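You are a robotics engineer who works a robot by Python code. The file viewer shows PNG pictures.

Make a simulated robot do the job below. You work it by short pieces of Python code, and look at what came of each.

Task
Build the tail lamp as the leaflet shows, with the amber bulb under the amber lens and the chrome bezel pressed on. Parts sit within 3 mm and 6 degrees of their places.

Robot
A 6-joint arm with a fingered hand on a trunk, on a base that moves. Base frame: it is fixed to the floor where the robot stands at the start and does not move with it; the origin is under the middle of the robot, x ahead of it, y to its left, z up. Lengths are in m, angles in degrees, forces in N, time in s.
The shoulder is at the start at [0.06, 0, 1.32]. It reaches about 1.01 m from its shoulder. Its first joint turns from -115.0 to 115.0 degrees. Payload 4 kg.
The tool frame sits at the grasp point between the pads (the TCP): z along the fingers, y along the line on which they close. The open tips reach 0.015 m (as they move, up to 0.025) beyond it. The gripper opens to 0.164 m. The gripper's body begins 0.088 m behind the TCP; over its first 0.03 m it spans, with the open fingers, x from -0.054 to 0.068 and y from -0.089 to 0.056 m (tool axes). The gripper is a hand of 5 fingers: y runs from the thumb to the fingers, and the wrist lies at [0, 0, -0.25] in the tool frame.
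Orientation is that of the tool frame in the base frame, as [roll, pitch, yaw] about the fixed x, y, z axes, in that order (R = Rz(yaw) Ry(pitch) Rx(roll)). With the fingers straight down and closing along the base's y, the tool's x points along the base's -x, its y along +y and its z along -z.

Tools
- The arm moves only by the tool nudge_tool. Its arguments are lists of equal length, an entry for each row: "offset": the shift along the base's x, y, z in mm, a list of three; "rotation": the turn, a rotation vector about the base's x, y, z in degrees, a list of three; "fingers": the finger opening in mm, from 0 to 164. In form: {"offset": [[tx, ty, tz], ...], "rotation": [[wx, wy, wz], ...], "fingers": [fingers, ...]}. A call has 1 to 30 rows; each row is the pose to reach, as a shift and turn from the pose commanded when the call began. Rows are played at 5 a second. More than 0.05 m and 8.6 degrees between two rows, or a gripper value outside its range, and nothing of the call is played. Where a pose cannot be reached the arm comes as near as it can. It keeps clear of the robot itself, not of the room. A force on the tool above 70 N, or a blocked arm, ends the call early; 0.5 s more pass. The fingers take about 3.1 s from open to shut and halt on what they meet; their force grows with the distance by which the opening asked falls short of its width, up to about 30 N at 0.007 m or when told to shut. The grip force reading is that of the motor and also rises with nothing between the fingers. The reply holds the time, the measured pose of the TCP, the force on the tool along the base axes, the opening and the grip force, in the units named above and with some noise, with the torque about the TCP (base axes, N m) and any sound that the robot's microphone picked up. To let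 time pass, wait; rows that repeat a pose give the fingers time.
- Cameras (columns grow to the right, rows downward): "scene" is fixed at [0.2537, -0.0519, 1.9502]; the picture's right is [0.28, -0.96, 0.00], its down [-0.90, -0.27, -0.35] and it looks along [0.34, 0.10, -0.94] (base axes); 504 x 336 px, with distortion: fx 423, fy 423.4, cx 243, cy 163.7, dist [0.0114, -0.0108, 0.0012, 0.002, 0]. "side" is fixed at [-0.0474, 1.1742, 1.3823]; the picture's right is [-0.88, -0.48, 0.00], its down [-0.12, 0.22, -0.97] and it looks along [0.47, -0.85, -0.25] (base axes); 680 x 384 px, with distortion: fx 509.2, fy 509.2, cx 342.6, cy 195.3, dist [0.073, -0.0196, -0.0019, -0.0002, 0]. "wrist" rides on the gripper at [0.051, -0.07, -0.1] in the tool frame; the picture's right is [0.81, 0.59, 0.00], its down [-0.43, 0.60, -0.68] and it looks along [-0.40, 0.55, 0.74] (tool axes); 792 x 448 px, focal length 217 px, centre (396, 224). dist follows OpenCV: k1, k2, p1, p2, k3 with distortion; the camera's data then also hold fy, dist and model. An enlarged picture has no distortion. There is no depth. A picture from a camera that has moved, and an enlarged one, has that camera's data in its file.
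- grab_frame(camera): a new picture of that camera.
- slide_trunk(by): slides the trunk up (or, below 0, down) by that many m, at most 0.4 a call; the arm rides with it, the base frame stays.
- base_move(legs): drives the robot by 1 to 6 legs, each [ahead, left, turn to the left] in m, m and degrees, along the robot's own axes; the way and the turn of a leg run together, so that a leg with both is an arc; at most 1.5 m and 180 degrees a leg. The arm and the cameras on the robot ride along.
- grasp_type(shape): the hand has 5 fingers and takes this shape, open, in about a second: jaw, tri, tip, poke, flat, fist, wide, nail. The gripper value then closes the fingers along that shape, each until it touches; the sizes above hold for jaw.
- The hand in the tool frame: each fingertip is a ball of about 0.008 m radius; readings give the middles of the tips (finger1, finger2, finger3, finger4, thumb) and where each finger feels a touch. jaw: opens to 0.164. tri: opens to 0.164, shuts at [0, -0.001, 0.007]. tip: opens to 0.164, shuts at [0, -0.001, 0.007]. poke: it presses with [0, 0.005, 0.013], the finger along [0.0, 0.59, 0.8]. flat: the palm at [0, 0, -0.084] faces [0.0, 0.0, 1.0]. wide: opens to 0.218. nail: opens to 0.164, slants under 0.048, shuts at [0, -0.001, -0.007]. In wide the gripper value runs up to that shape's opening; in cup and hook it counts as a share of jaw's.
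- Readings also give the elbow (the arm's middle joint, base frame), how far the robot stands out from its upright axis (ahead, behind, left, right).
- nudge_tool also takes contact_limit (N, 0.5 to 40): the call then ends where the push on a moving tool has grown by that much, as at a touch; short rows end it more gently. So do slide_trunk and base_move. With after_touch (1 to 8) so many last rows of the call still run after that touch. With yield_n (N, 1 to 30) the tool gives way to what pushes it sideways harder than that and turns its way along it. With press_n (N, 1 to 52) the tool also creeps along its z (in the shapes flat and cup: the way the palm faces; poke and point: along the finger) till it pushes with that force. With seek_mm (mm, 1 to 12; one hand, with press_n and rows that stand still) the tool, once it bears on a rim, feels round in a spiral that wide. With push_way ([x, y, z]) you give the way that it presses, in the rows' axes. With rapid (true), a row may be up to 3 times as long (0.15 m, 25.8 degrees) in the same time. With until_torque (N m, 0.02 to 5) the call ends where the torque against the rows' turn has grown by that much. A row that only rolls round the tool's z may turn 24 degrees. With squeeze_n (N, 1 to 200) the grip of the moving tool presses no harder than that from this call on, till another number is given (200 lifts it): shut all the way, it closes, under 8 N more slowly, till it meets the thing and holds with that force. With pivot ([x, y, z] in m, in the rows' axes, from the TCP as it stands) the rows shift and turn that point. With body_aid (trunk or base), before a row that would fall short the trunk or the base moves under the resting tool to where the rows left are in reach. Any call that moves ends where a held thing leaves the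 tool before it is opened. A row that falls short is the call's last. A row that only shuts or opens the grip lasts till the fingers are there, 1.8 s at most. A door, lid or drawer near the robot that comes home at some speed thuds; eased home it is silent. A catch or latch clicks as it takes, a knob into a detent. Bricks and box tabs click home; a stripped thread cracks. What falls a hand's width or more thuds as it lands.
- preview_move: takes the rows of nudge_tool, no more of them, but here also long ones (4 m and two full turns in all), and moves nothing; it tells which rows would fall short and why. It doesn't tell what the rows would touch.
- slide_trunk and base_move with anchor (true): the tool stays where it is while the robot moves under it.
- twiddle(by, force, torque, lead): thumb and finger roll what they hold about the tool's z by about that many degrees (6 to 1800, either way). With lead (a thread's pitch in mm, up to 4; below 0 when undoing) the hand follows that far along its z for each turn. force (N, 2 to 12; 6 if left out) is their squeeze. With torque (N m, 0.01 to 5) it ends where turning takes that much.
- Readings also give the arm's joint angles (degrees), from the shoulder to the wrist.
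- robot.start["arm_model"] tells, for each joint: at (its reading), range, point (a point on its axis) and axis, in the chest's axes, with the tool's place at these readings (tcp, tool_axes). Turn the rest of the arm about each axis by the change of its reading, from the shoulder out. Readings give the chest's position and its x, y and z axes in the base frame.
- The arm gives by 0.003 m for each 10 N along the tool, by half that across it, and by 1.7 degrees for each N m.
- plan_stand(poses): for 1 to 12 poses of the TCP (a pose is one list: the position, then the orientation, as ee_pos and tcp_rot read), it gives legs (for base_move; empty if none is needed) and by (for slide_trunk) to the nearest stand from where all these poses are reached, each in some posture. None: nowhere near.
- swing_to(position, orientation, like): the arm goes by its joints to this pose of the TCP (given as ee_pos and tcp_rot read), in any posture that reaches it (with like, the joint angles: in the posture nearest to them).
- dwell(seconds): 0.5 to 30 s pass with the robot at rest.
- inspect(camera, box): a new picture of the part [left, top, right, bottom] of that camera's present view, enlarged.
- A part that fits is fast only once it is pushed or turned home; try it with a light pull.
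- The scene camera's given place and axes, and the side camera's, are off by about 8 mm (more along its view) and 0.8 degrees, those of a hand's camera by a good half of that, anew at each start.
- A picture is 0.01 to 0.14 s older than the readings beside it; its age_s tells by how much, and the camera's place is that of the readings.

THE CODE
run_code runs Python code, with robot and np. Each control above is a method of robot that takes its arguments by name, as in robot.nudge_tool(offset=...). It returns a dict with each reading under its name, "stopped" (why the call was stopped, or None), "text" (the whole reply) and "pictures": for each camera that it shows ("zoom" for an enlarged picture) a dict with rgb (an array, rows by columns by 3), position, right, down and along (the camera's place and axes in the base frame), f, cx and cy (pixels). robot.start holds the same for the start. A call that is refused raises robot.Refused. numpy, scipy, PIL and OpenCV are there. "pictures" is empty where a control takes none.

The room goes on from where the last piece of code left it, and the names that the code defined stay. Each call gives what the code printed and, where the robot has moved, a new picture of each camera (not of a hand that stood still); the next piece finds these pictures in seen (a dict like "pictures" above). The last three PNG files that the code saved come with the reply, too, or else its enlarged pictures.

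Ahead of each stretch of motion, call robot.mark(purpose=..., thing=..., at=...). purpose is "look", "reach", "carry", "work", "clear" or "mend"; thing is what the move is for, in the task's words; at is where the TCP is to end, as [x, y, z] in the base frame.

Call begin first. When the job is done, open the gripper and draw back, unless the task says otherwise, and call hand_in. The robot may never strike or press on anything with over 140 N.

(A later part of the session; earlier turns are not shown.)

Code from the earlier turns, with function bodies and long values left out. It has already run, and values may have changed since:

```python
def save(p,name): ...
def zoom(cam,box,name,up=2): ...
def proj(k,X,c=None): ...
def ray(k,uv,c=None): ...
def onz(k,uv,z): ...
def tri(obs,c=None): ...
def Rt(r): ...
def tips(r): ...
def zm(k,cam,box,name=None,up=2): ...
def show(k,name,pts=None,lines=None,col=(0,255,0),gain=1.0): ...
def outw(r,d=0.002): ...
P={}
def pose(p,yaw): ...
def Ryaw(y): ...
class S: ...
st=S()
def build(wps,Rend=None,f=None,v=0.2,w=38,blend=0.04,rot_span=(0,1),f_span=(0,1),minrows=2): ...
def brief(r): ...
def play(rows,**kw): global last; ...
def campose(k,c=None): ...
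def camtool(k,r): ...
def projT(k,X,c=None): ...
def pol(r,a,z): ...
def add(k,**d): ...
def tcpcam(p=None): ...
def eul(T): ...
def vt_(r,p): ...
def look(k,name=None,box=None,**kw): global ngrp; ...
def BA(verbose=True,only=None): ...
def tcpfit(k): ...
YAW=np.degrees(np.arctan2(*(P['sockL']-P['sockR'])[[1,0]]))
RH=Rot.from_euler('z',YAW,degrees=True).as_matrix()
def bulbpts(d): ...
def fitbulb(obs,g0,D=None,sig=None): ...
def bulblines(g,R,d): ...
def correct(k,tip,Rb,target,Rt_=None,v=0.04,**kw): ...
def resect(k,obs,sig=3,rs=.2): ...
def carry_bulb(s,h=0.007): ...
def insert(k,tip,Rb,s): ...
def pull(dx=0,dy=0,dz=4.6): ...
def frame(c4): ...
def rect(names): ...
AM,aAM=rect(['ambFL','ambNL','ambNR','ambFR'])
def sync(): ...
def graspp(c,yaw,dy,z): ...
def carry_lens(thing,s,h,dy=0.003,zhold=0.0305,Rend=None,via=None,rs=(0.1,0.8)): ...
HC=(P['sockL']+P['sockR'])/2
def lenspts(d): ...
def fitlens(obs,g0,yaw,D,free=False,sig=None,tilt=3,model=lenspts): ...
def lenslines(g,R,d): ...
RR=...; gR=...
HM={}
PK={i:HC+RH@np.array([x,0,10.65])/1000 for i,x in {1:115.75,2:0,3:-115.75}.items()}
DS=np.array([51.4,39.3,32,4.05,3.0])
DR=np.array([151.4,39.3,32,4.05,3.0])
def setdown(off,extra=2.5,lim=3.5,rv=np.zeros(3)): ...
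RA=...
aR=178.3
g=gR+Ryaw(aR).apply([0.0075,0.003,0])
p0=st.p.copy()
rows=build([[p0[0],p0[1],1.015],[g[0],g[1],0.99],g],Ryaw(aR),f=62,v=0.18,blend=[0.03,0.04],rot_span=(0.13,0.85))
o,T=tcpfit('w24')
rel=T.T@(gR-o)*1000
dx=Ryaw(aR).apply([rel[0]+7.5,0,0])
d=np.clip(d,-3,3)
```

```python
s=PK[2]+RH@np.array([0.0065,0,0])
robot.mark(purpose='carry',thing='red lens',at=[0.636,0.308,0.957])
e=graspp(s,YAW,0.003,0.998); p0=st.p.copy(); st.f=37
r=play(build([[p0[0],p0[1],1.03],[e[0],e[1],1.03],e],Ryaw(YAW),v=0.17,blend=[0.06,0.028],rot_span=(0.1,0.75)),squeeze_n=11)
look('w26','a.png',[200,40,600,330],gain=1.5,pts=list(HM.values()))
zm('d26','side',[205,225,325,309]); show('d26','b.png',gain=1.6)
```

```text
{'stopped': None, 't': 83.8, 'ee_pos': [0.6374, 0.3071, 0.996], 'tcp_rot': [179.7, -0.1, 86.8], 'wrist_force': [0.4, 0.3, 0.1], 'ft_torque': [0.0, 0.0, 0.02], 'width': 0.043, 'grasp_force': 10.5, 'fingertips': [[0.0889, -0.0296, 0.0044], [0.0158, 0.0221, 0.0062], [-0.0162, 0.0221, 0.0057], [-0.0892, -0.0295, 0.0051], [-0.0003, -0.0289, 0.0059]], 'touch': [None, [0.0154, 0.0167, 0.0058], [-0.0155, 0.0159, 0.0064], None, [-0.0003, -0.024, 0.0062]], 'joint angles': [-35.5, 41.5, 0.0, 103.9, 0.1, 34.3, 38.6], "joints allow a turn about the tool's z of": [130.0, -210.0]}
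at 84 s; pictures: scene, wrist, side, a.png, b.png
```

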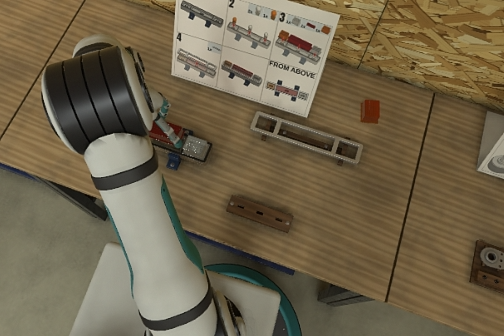

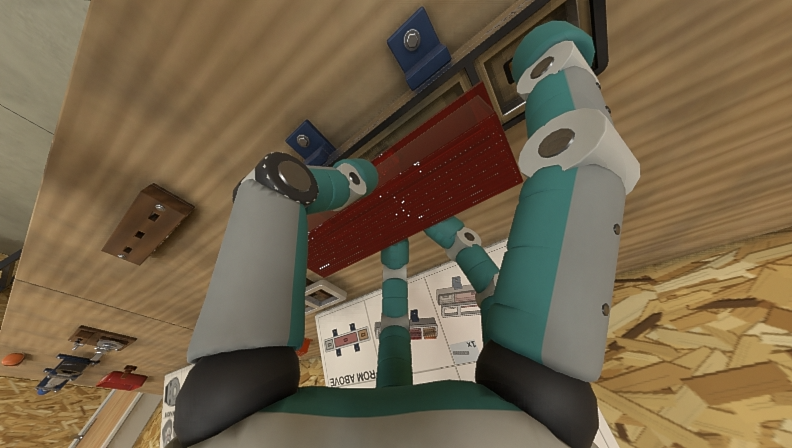

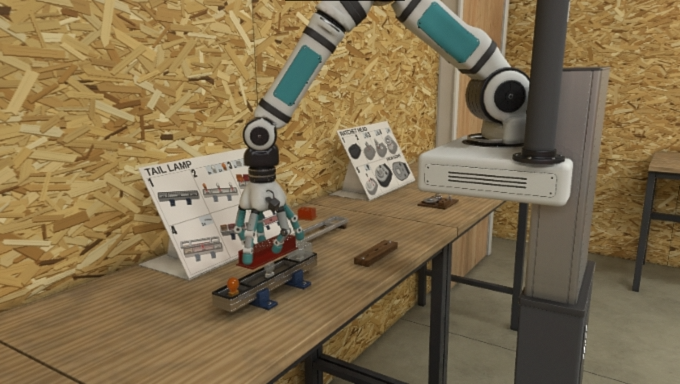

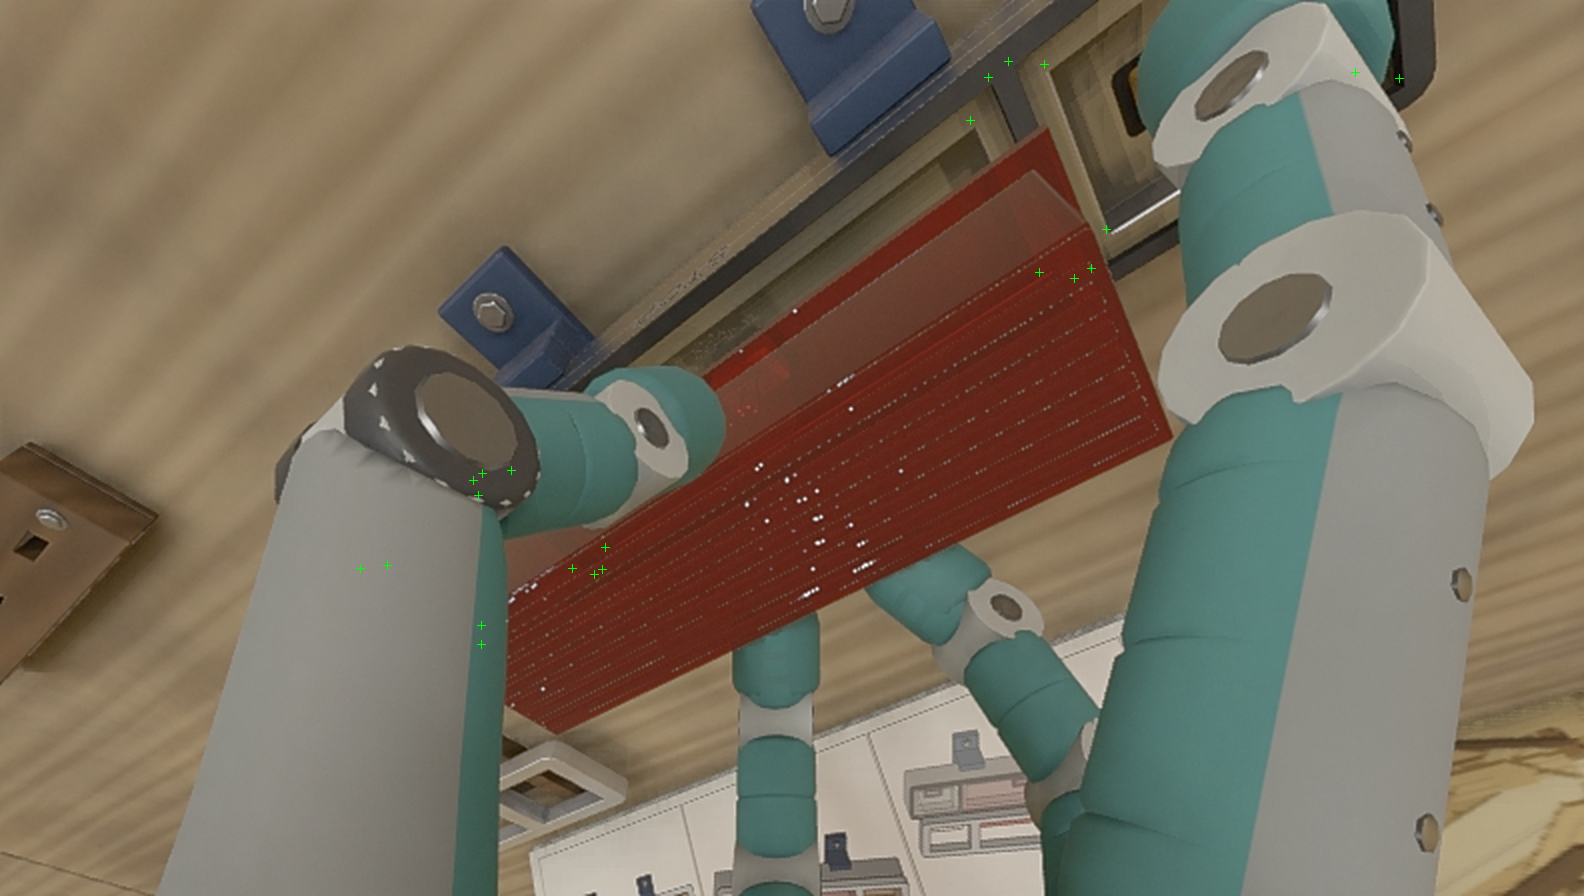

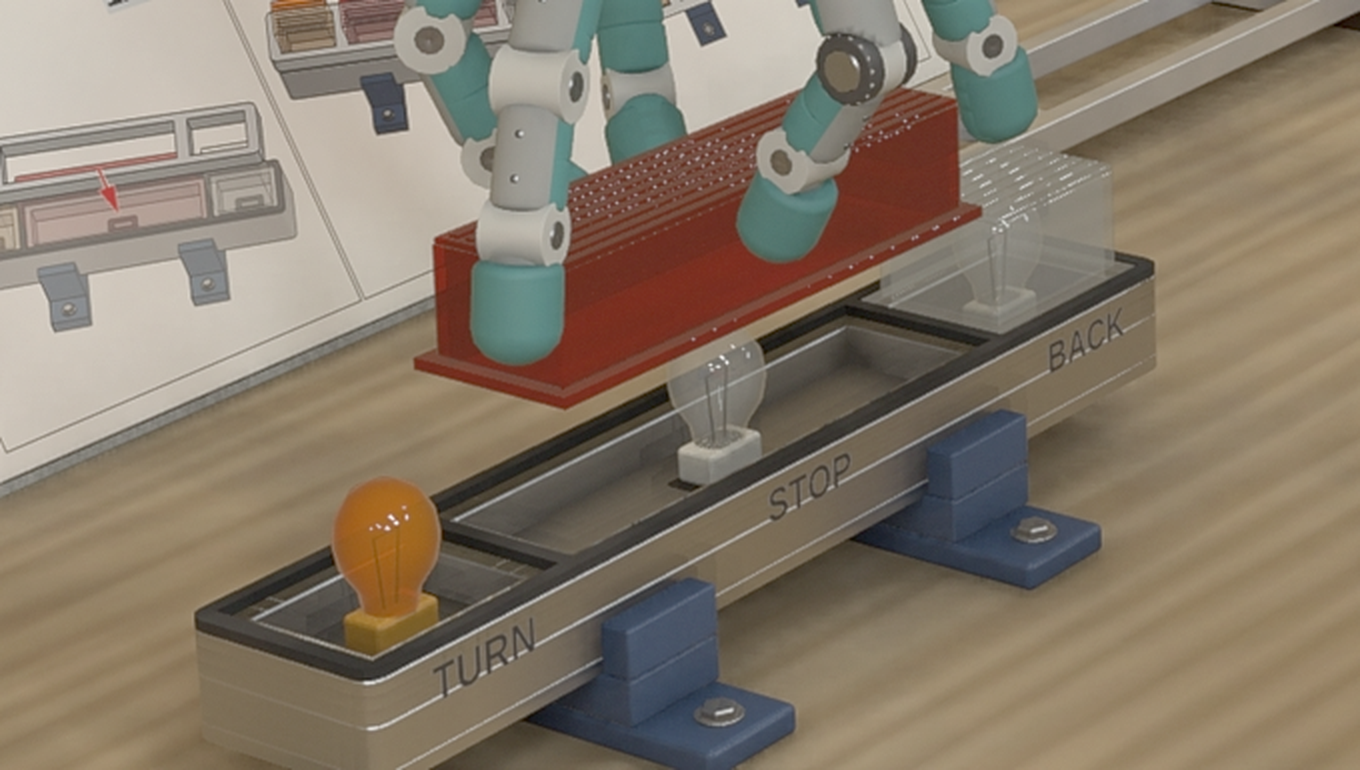

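```python
for i,(xl,xr) in {1:(146.3,85.5),3:(-85.5,-146.3)}.items():
    for a,x in (('L',xl),('R',xr)):
        for b,y in (('N',24.3),('F',-24.3)): HM['G%d%s%s'%(i,b,a)]=HC+RH@np.array([x,y,13.4])/1000
P.update(HM)
resect('w26',dict(boltR=(492,313),boltL=(829,8),Q2NL=(974,128),G2NL=(989,86),G1NR=(1016,65),Q1NR=(1049,68),Q1FR=(1111,235),rackL=(50,519)))
ob={'w26':dict(bLN=(1046,127),tLN=(1089,226),tLF=(1173,437),tRF=(557,734),rLN=(1033,170)),'d26':dict(bLF=(414,368),fLF=(414,359),bLN=(566,408),fLN=(566,398),tLF=(434,238),fRN=(981,207),bRN=(981,215),tRN=(958,99))}
g,Rl,_=fitlens(ob,PK[2]+[0,0,.04],YAW,DR,sig={'w26':2.5,'d26':2}); print(RH.T@(g-PK[2])*1000)
o,T=tcpfit('w26'); print('lens in tool',T.T@(g-o)*1000)
show('w26','a.png',lines=lenslines(g,Rl,DR),pts=list(HM.values()),gain=1.5); show('d26','b.png',lines=lenslines(g,Rl,DR),pts=list(HM.values()),gain=1.5)
```

```text
resect [-0.7 -0.9 -0.1] [ 0.05  0.02 -0.12] [ 0.  1. -0. -5.  0. -2.  3. -2. -1.  1. -1.  3. -2.  0.  1.  1.]
tcp [0.6367 0.3082 0.9966] [179.8959  -0.1028  86.8806]
base [0.6327 0.3021 0.9658] rot [ 0.7297 -0.5541  0.2727] dims [151.4   39.3   32.     4.05   3.  ]
{'w26': {'bLN': [-3, -2], 'tLN': [1, 1], 'tLF': [0, -1], 'tRF': [-1, -1], 'rLN': [0, 0]}, 'd26': {'bLF': [1, 0], 'fLF': [0, -3], 'bLN': [-1, 1], 'fLN': [-1, -1], 'tLF': [0, 1], 'fRN': [0, -2], 'bRN': [0, 1], 'tRN': [-1, 1]}}
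[ 0.5779 -0.1705 38.8127]
lens in tool [-6.2721 -3.7118 30.8106]
at 84 s; pictures: a.png, b.png
```

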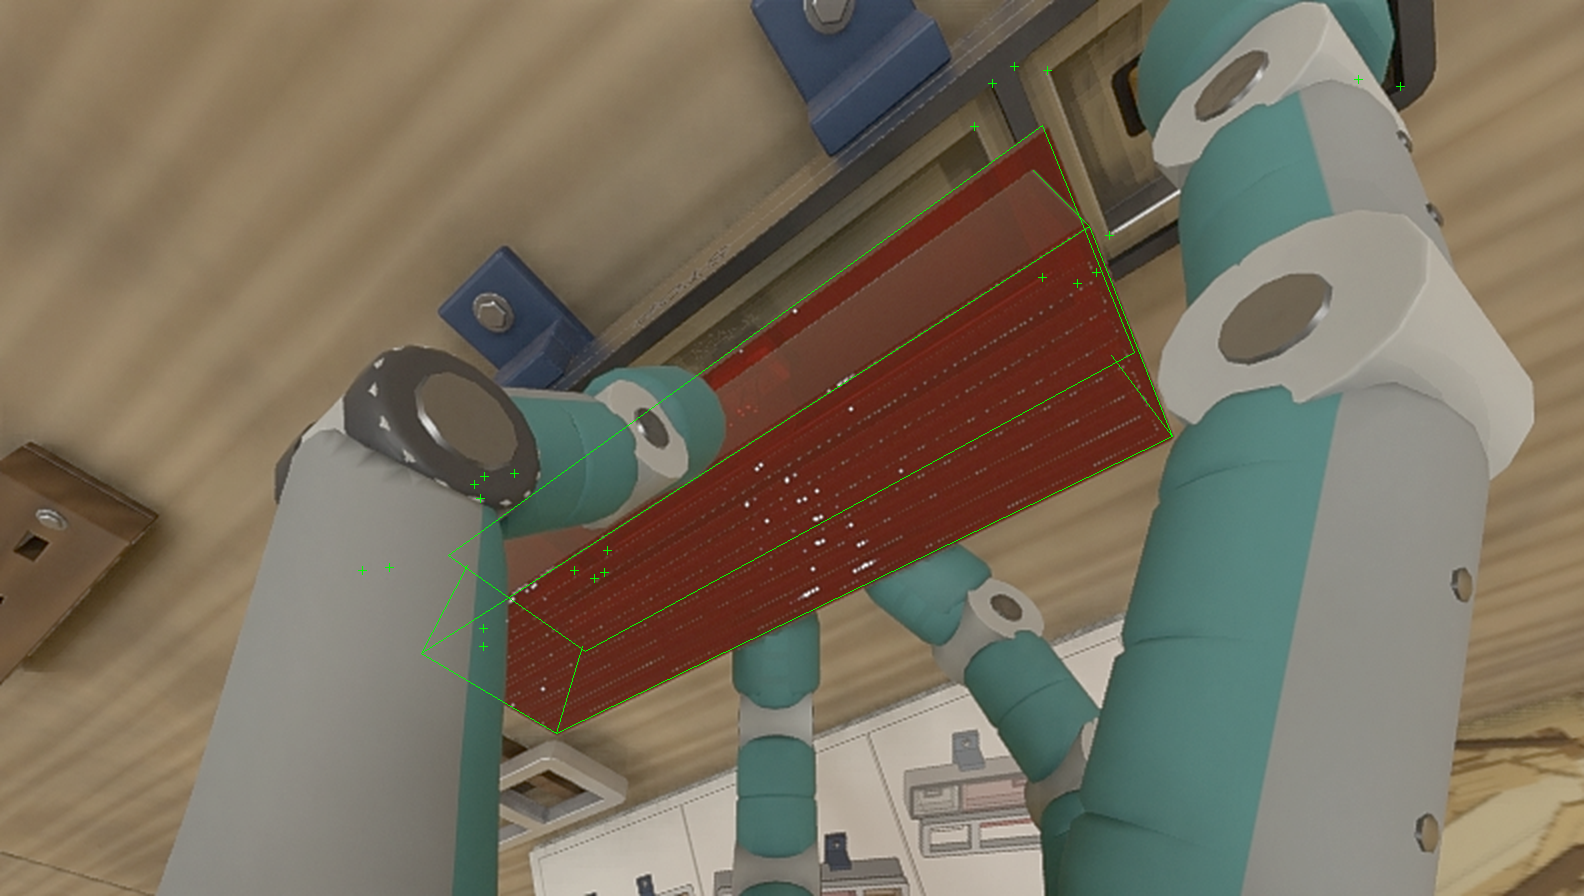

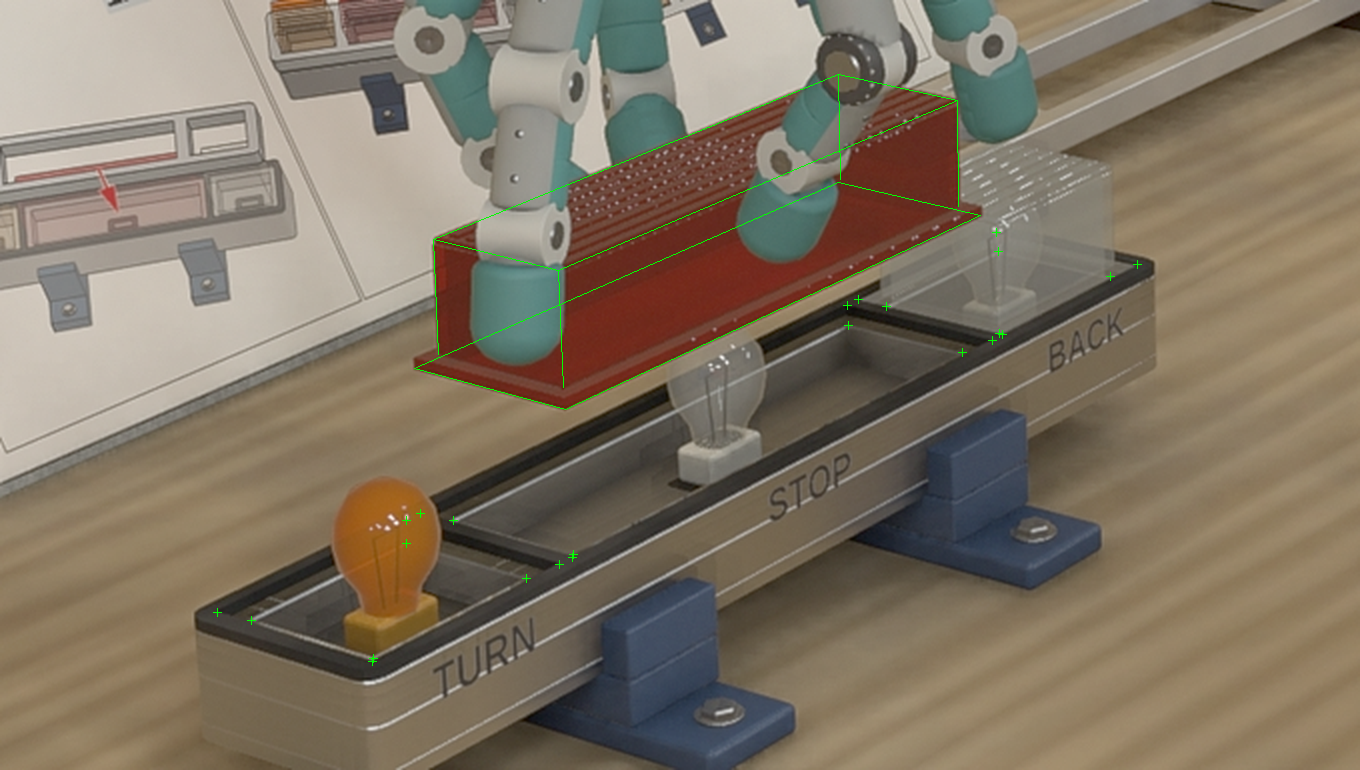

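```python
d,dR=correct('w26',g,Rl,PK[2]+[0,0,0.0055])
r=play(build([st.p+d*[1,1,0.4],st.p+d],dR*st.R,v=0.04,blend=0.008,rot_span=(0,0.5)))
look('w27','a.png',[300,50,560,290],gain=1.6,pts=list(HM.values()))
zm('d27','side',[220,235,322,305]); show('d27','b.png',gain=1.7)
```

```text
shift [  0.1212  -0.1942 -33.4318] turn [-0.7297  0.5541 -0.2727]
{'stopped': None, 't': 85.3, 'ee_pos': [0.639, 0.3072, 0.9636], 'tcp_rot': [-179.8, 0.6, 86.2], 'wrist_force': [0.1, 0.1, -1.0], 'ft_torque': [-0.03, 0.04, 0.01], 'width': 0.043, 'grasp_force': 11.6, 'fingertips': [[0.0889, -0.0296, 0.0044], [0.0158, 0.0221, 0.0062], [-0.0162, 0.0221, 0.0057], [-0.0892, -0.0295, 0.0051], [-0.0003, -0.0289, 0.0059]], 'touch': [None, [0.0161, 0.0158, 0.0055], [-0.016, 0.0158, 0.0066], None, [-0.0005, -0.0238, 0.0062]], 'joint angles': [-35.7, 45.9, 0.0, 102.3, -0.5, 32.2, 39.8], "joints allow a turn about the tool's z of": [130.0, -210.0]}
at 85 s; pictures: scene, wrist, side, a.png, b.png
```

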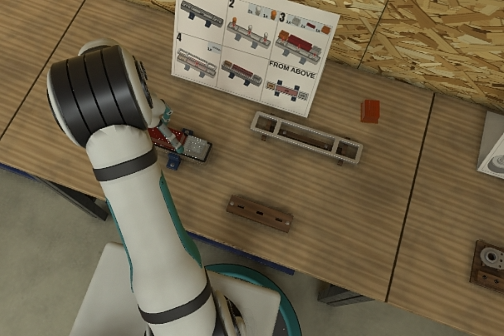

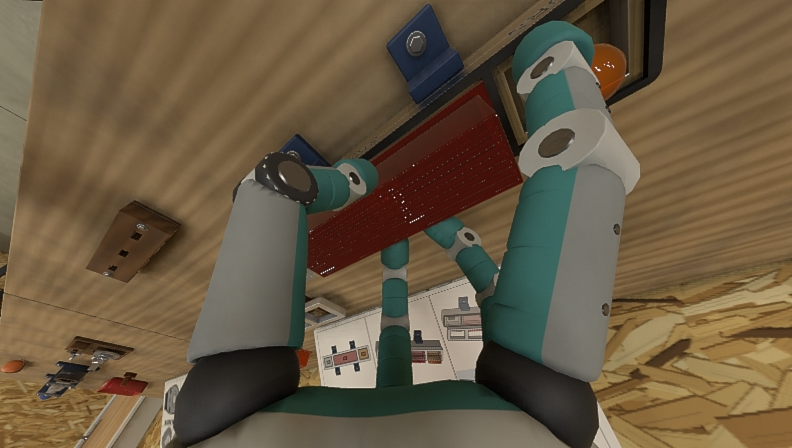

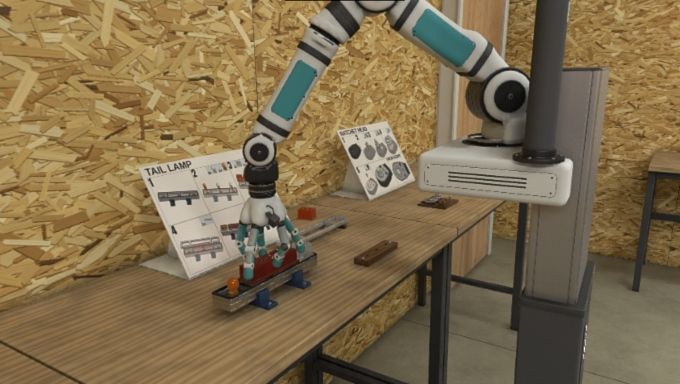

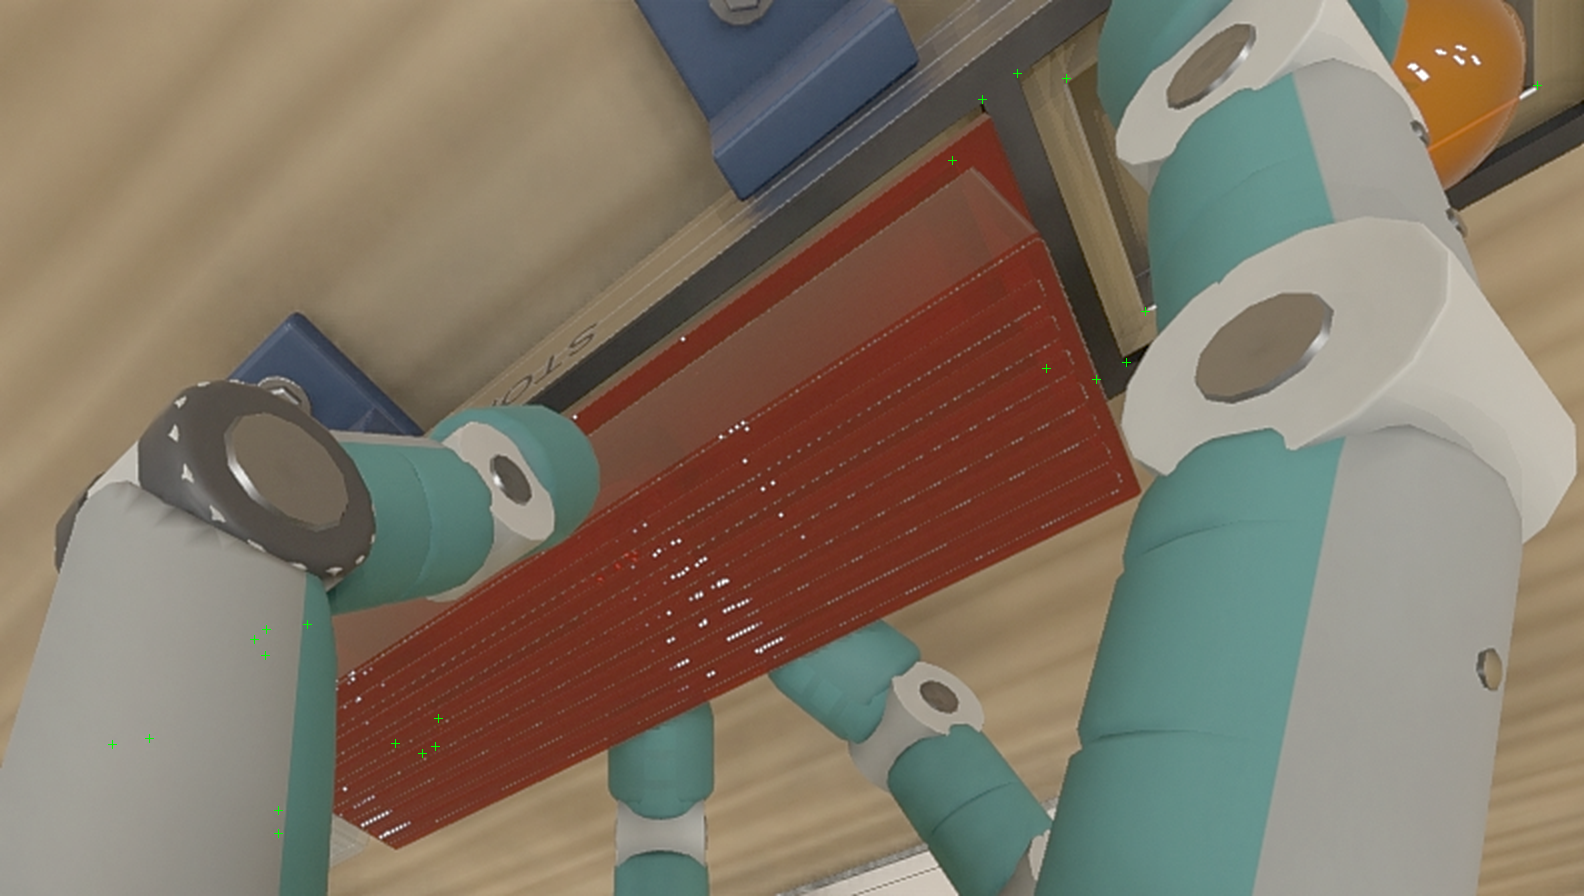

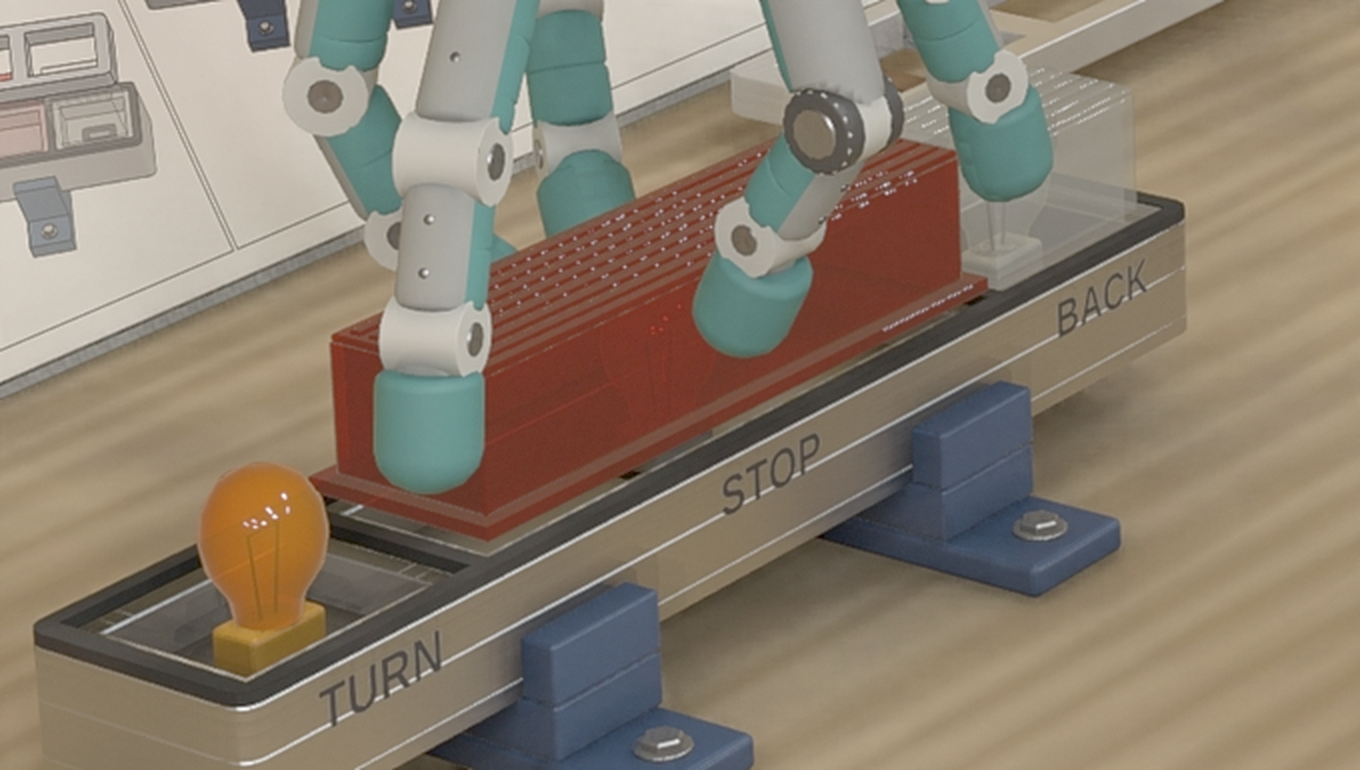

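```python
look('w27z','c.png',[440,55,540,150],gain=1.9)
resect('w27',dict(G2NL=(981,102),G1NR=(1021,70),Q1NR=(1067,81),Q1FR=(1145,312),Q1FL=(1538,89)))
ob={'w27':dict(bLN=(989,114),tLN=(1043,237),tLF=(1141,491),tRF=(399,849),rLN=(973,168)),'d27':dict(bLF=(311,490),fLF=(311,478),bLN=(491,541),fLN=(491,529),tLF=(332,334),fRN=(987,280),bRN=(987,290),tRN=(957,151))}
g,Rl,_=fitlens(ob,PK[2]+[0,0,.005],YAW,DR,sig={'w27':2.5,'d27':2}); print(RH.T@(g-PK[2])*1000)
for n,v in lenspts(DR).items():
    if n[0]=='b': print(n,RH.T@(g+Rl@v-PK[2])*1000)
show('w27','a.png',lines=lenslines(g,Rl,DR),pts=list(HM.values()),gain=1.5); show('d27','b.png',lines=lenslines(g,Rl,DR),pts=list(HM.values()),gain=1.5)
```

```text
resect [-0.  -0.2  0.1] [-0.    0.03 -0.06] [ 2. -1. -3.  5. -0. -1.  1.  1. -0. -1.]
tcp [0.6364 0.3078 0.9626] [-179.6762    0.5627   86.2825]
base [0.6318 0.3017 0.9325] rot [ 0.4425  0.2238 -0.148 ] dims [151.4   39.3   32.     4.05   3.  ]
{'w27': {'bLN': [-5, -2], 'tLN': [-2, 0], 'tLF': [1, 0], 'tRF': [-4, 0], 'rLN': [-1, -1]}, 'd27': {'bLF': [0, 0], 'fLF': [-1, -2], 'bLN': [-3, -1], 'fLN': [-3, -3], 'tLF': [-1, 4], 'fRN': [-1, -3], 'bRN': [0, 0], 'tRN': [-1, 3]}}
[0.0612 0.7012 5.5061]
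bLN [79.8695 24.1936  6.2051]
bLF [ 79.7479 -23.2058   5.9973]
bRN [-79.6255  24.6081   5.015 ]
bRF [-79.7471 -22.7913   4.8071]
at 85 s; pictures: c.png, a.png, b.png
```

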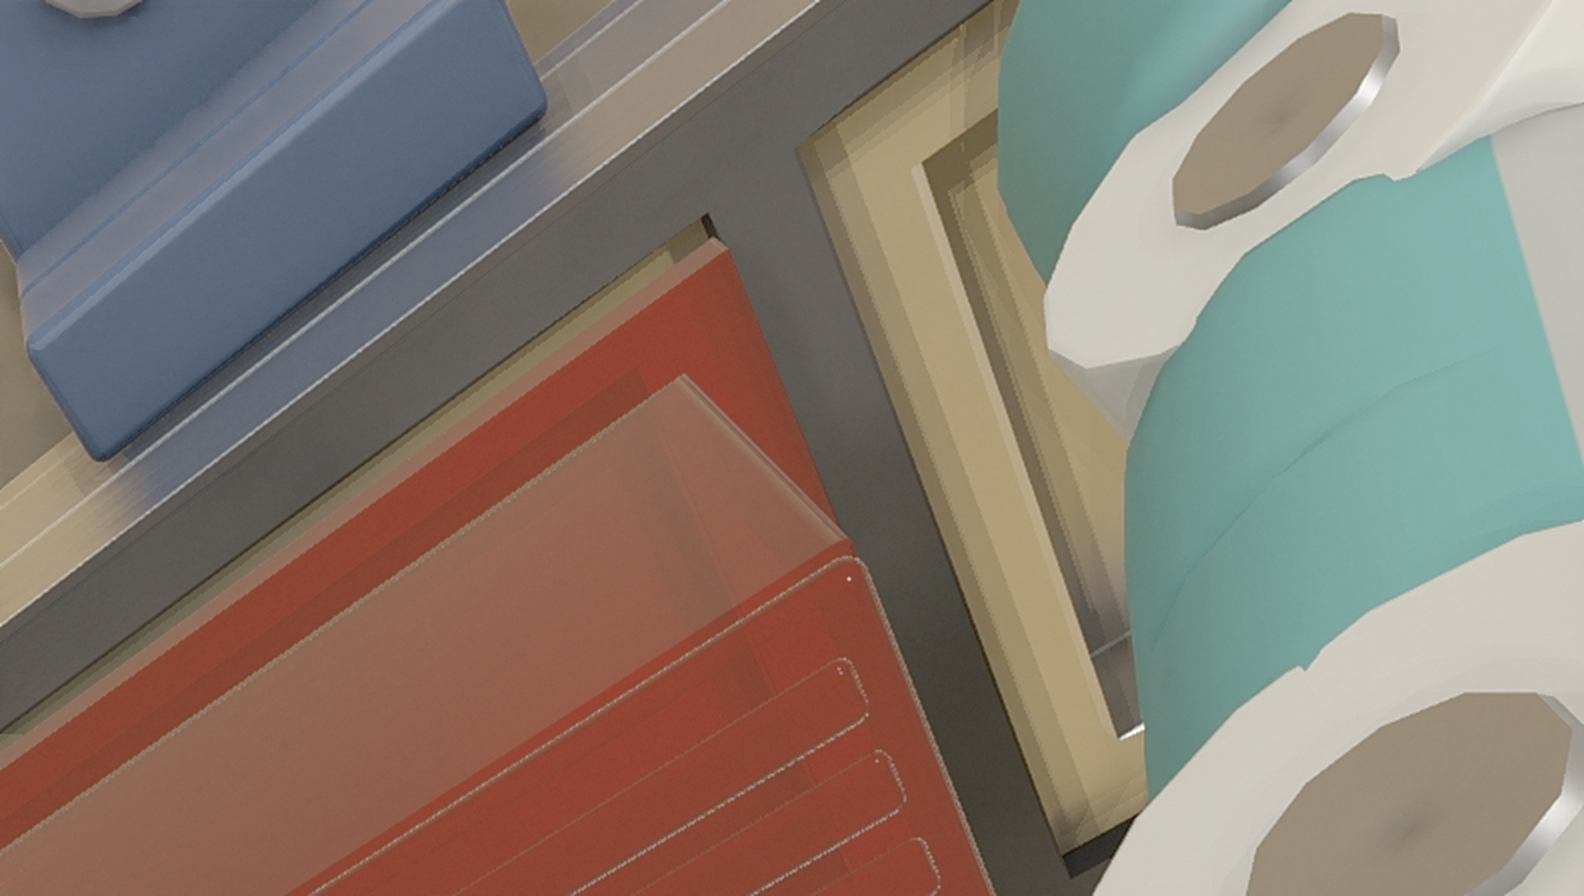

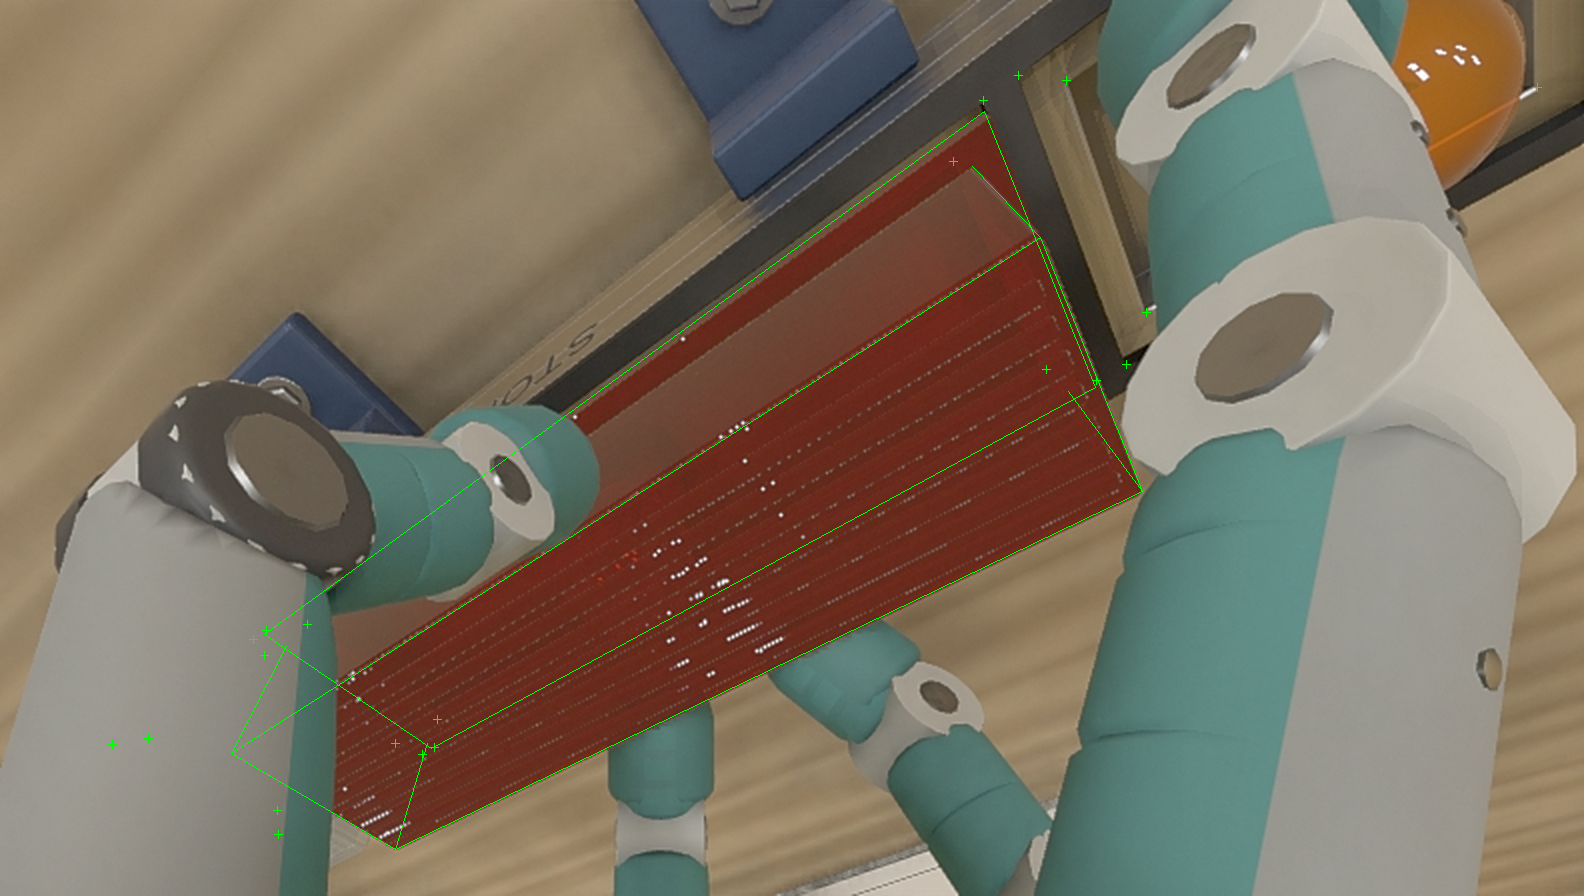

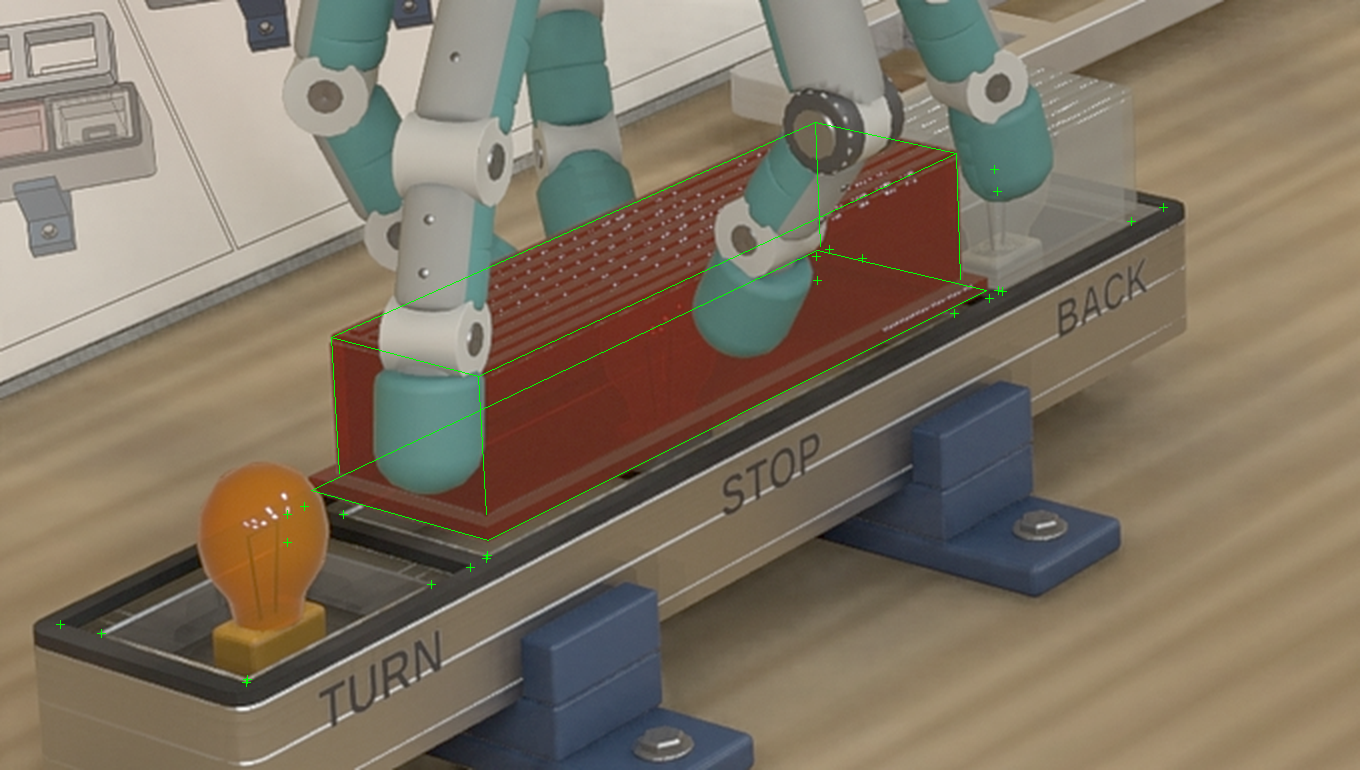

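```python
r=setdown(np.array([-0.65,0.45,5.5]),extra=3,lim=4,rv=[-0.35,0,0.1])
look('w28','a.png',[440,55,540,150],gain=1.9)
zm('d28','side',[220,235,322,305]); show('d28','b.png',gain=1.7,lines=lenslines(PK[2],RH,DR))
```

```text
{'stopped': "stopped in row 7: the force on the tool changed by as much as was asked; the commanded pose now lies on the row's line, as far along as the tool got", 't': 87.4, 'ee_pos': [0.6382, 0.3054, 0.9581], 'tcp_rot': [-179.7, 0.7, 86.2], 'wrist_force': [-0.4, -0.6, 2.3], 'ft_torque': [0.03, 0.06, 0.02], 'width': 0.0439, 'grasp_force': 10.9, 'fingertips': [[0.0889, -0.0296, 0.0044], [0.0158, 0.0223, 0.0044], [-0.0162, 0.0221, 0.0057], [-0.0892, -0.0295, 0.0051], [-0.0003, -0.0289, 0.0059]], 'touch': [None, [0.0162, 0.0164, 0.0064], [-0.0165, 0.0159, 0.0064], [-0.0823, -0.0238, -0.0027], [-0.0008, -0.0242, 0.0065]], 'joint angles': [-35.5, 46.6, 0.0, 101.9, -0.5, 32.1, 39.5], "joints allow a turn about the tool's z of": [130.0, -210.0], 'stopped in row 7': "the force on the tool changed by as much as was asked; the commanded pose now lies on the row's line, as far along as the tool got"}
at 87 s; pictures: scene, wrist, side, a.png, b.png
```

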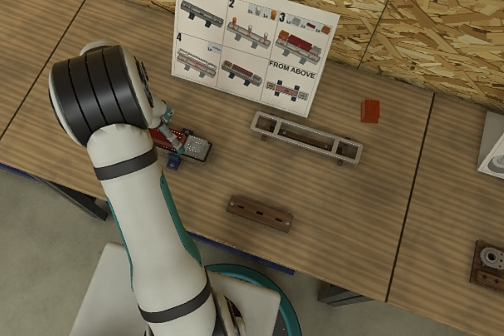

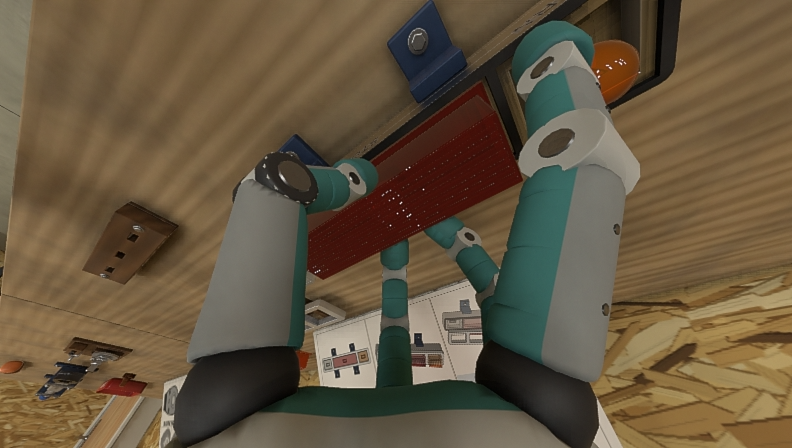

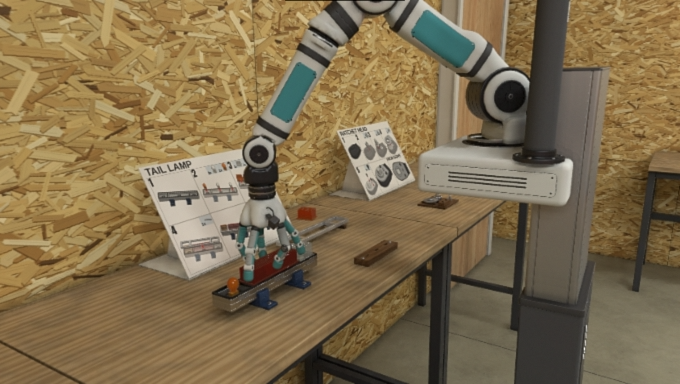

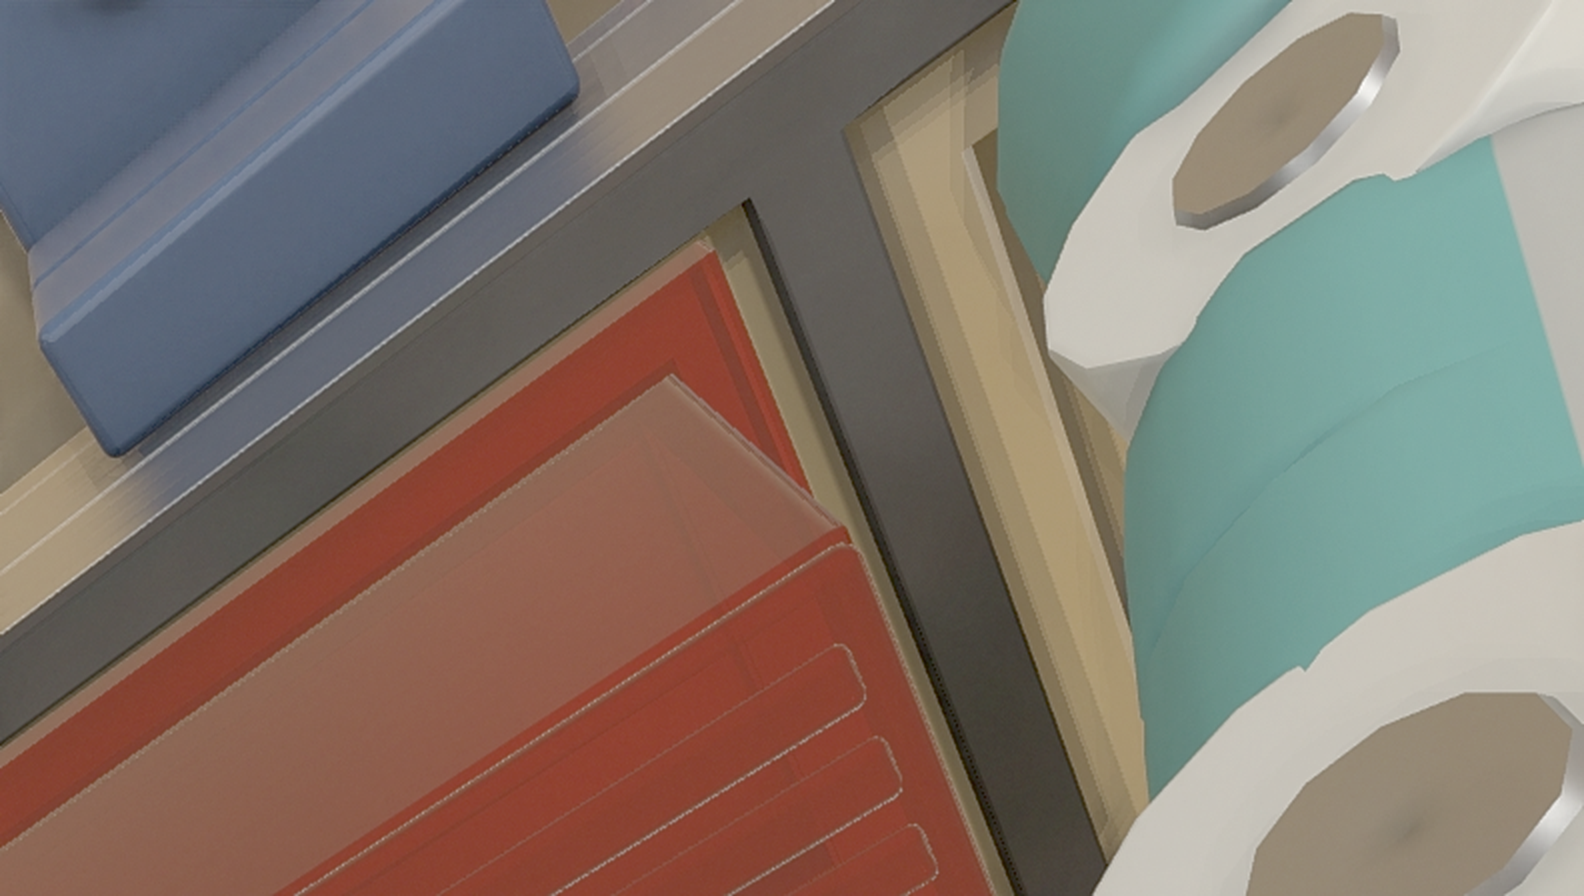

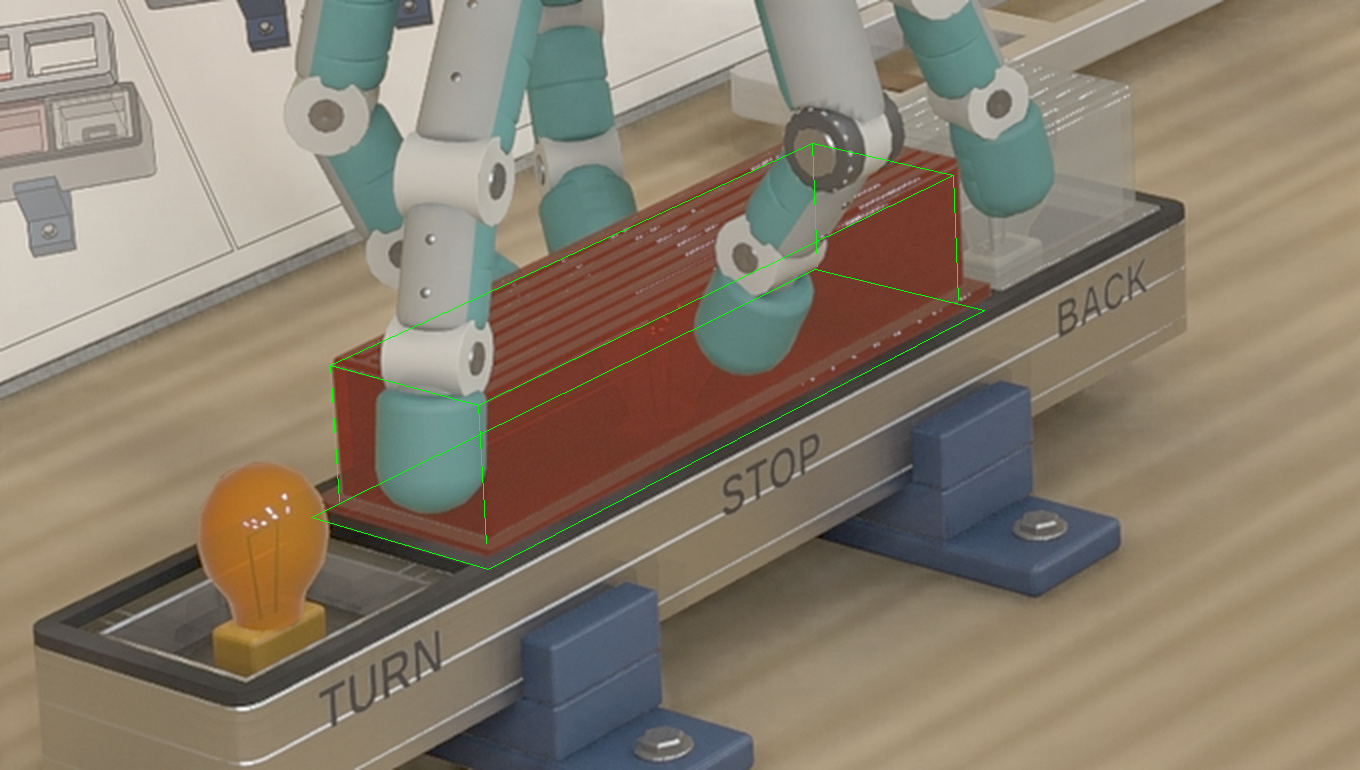

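```python
ys=[0.7,1.4,2.0,2.0,2.0,2.0,2.0,2.0]; zq=[0.3,0.3,0.2,-0.6,-1.5,-2.4,-3.2,-4.0]
r=play(dict(offset=[[0.12*y/2,y,z] for y,z in zip(ys,zq)],rotation=[[0,0,0]]*len(zq),fingers=[st.f]*len(zq)),contact_limit=4.5)
look('w29','a.png',[440,55,540,150],gain=1.9)
zm('d29','side',[220,235,322,305]); show('d29','b.png',gain=1.7,lines=lenslines(PK[2],RH,DR))
```

```text
{'stopped': "stopped in row 8: the force on the tool changed by as much as was asked; the commanded pose now lies on the row's line, as far along as the tool got", 't': 89.6, 'ee_pos': [0.6373, 0.3071, 0.9577], 'tcp_rot': [-179.8, 0.7, 86.2], 'wrist_force': [-1.5, -0.8, 0.2], 'ft_torque': [-0.03, -0.04, 0.0], 'width': 0.0429, 'grasp_force': 11.4, 'fingertips': [[0.0889, -0.0296, 0.0044], [0.0156, 0.0217, 0.0058], [-0.0162, 0.0221, 0.0057], [-0.0892, -0.0295, 0.0051], [-0.0003, -0.0289, 0.0059]], 'touch': [None, [0.0163, 0.0162, 0.0059], [-0.0162, 0.0163, 0.0058], None, [-0.0003, -0.0242, 0.0061]], 'joint angles': [-35.7, 46.8, 0.0, 101.7, -0.6, 32.0, 39.9], "joints allow a turn about the tool's z of": [130.0, -210.0], 'stopped in row 8': "the force on the tool changed by as much as was asked; the commanded pose now lies on the row's line, as far along as the tool got"}
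at 90 s; pictures: scene, wrist, side, a.png, b.png
```

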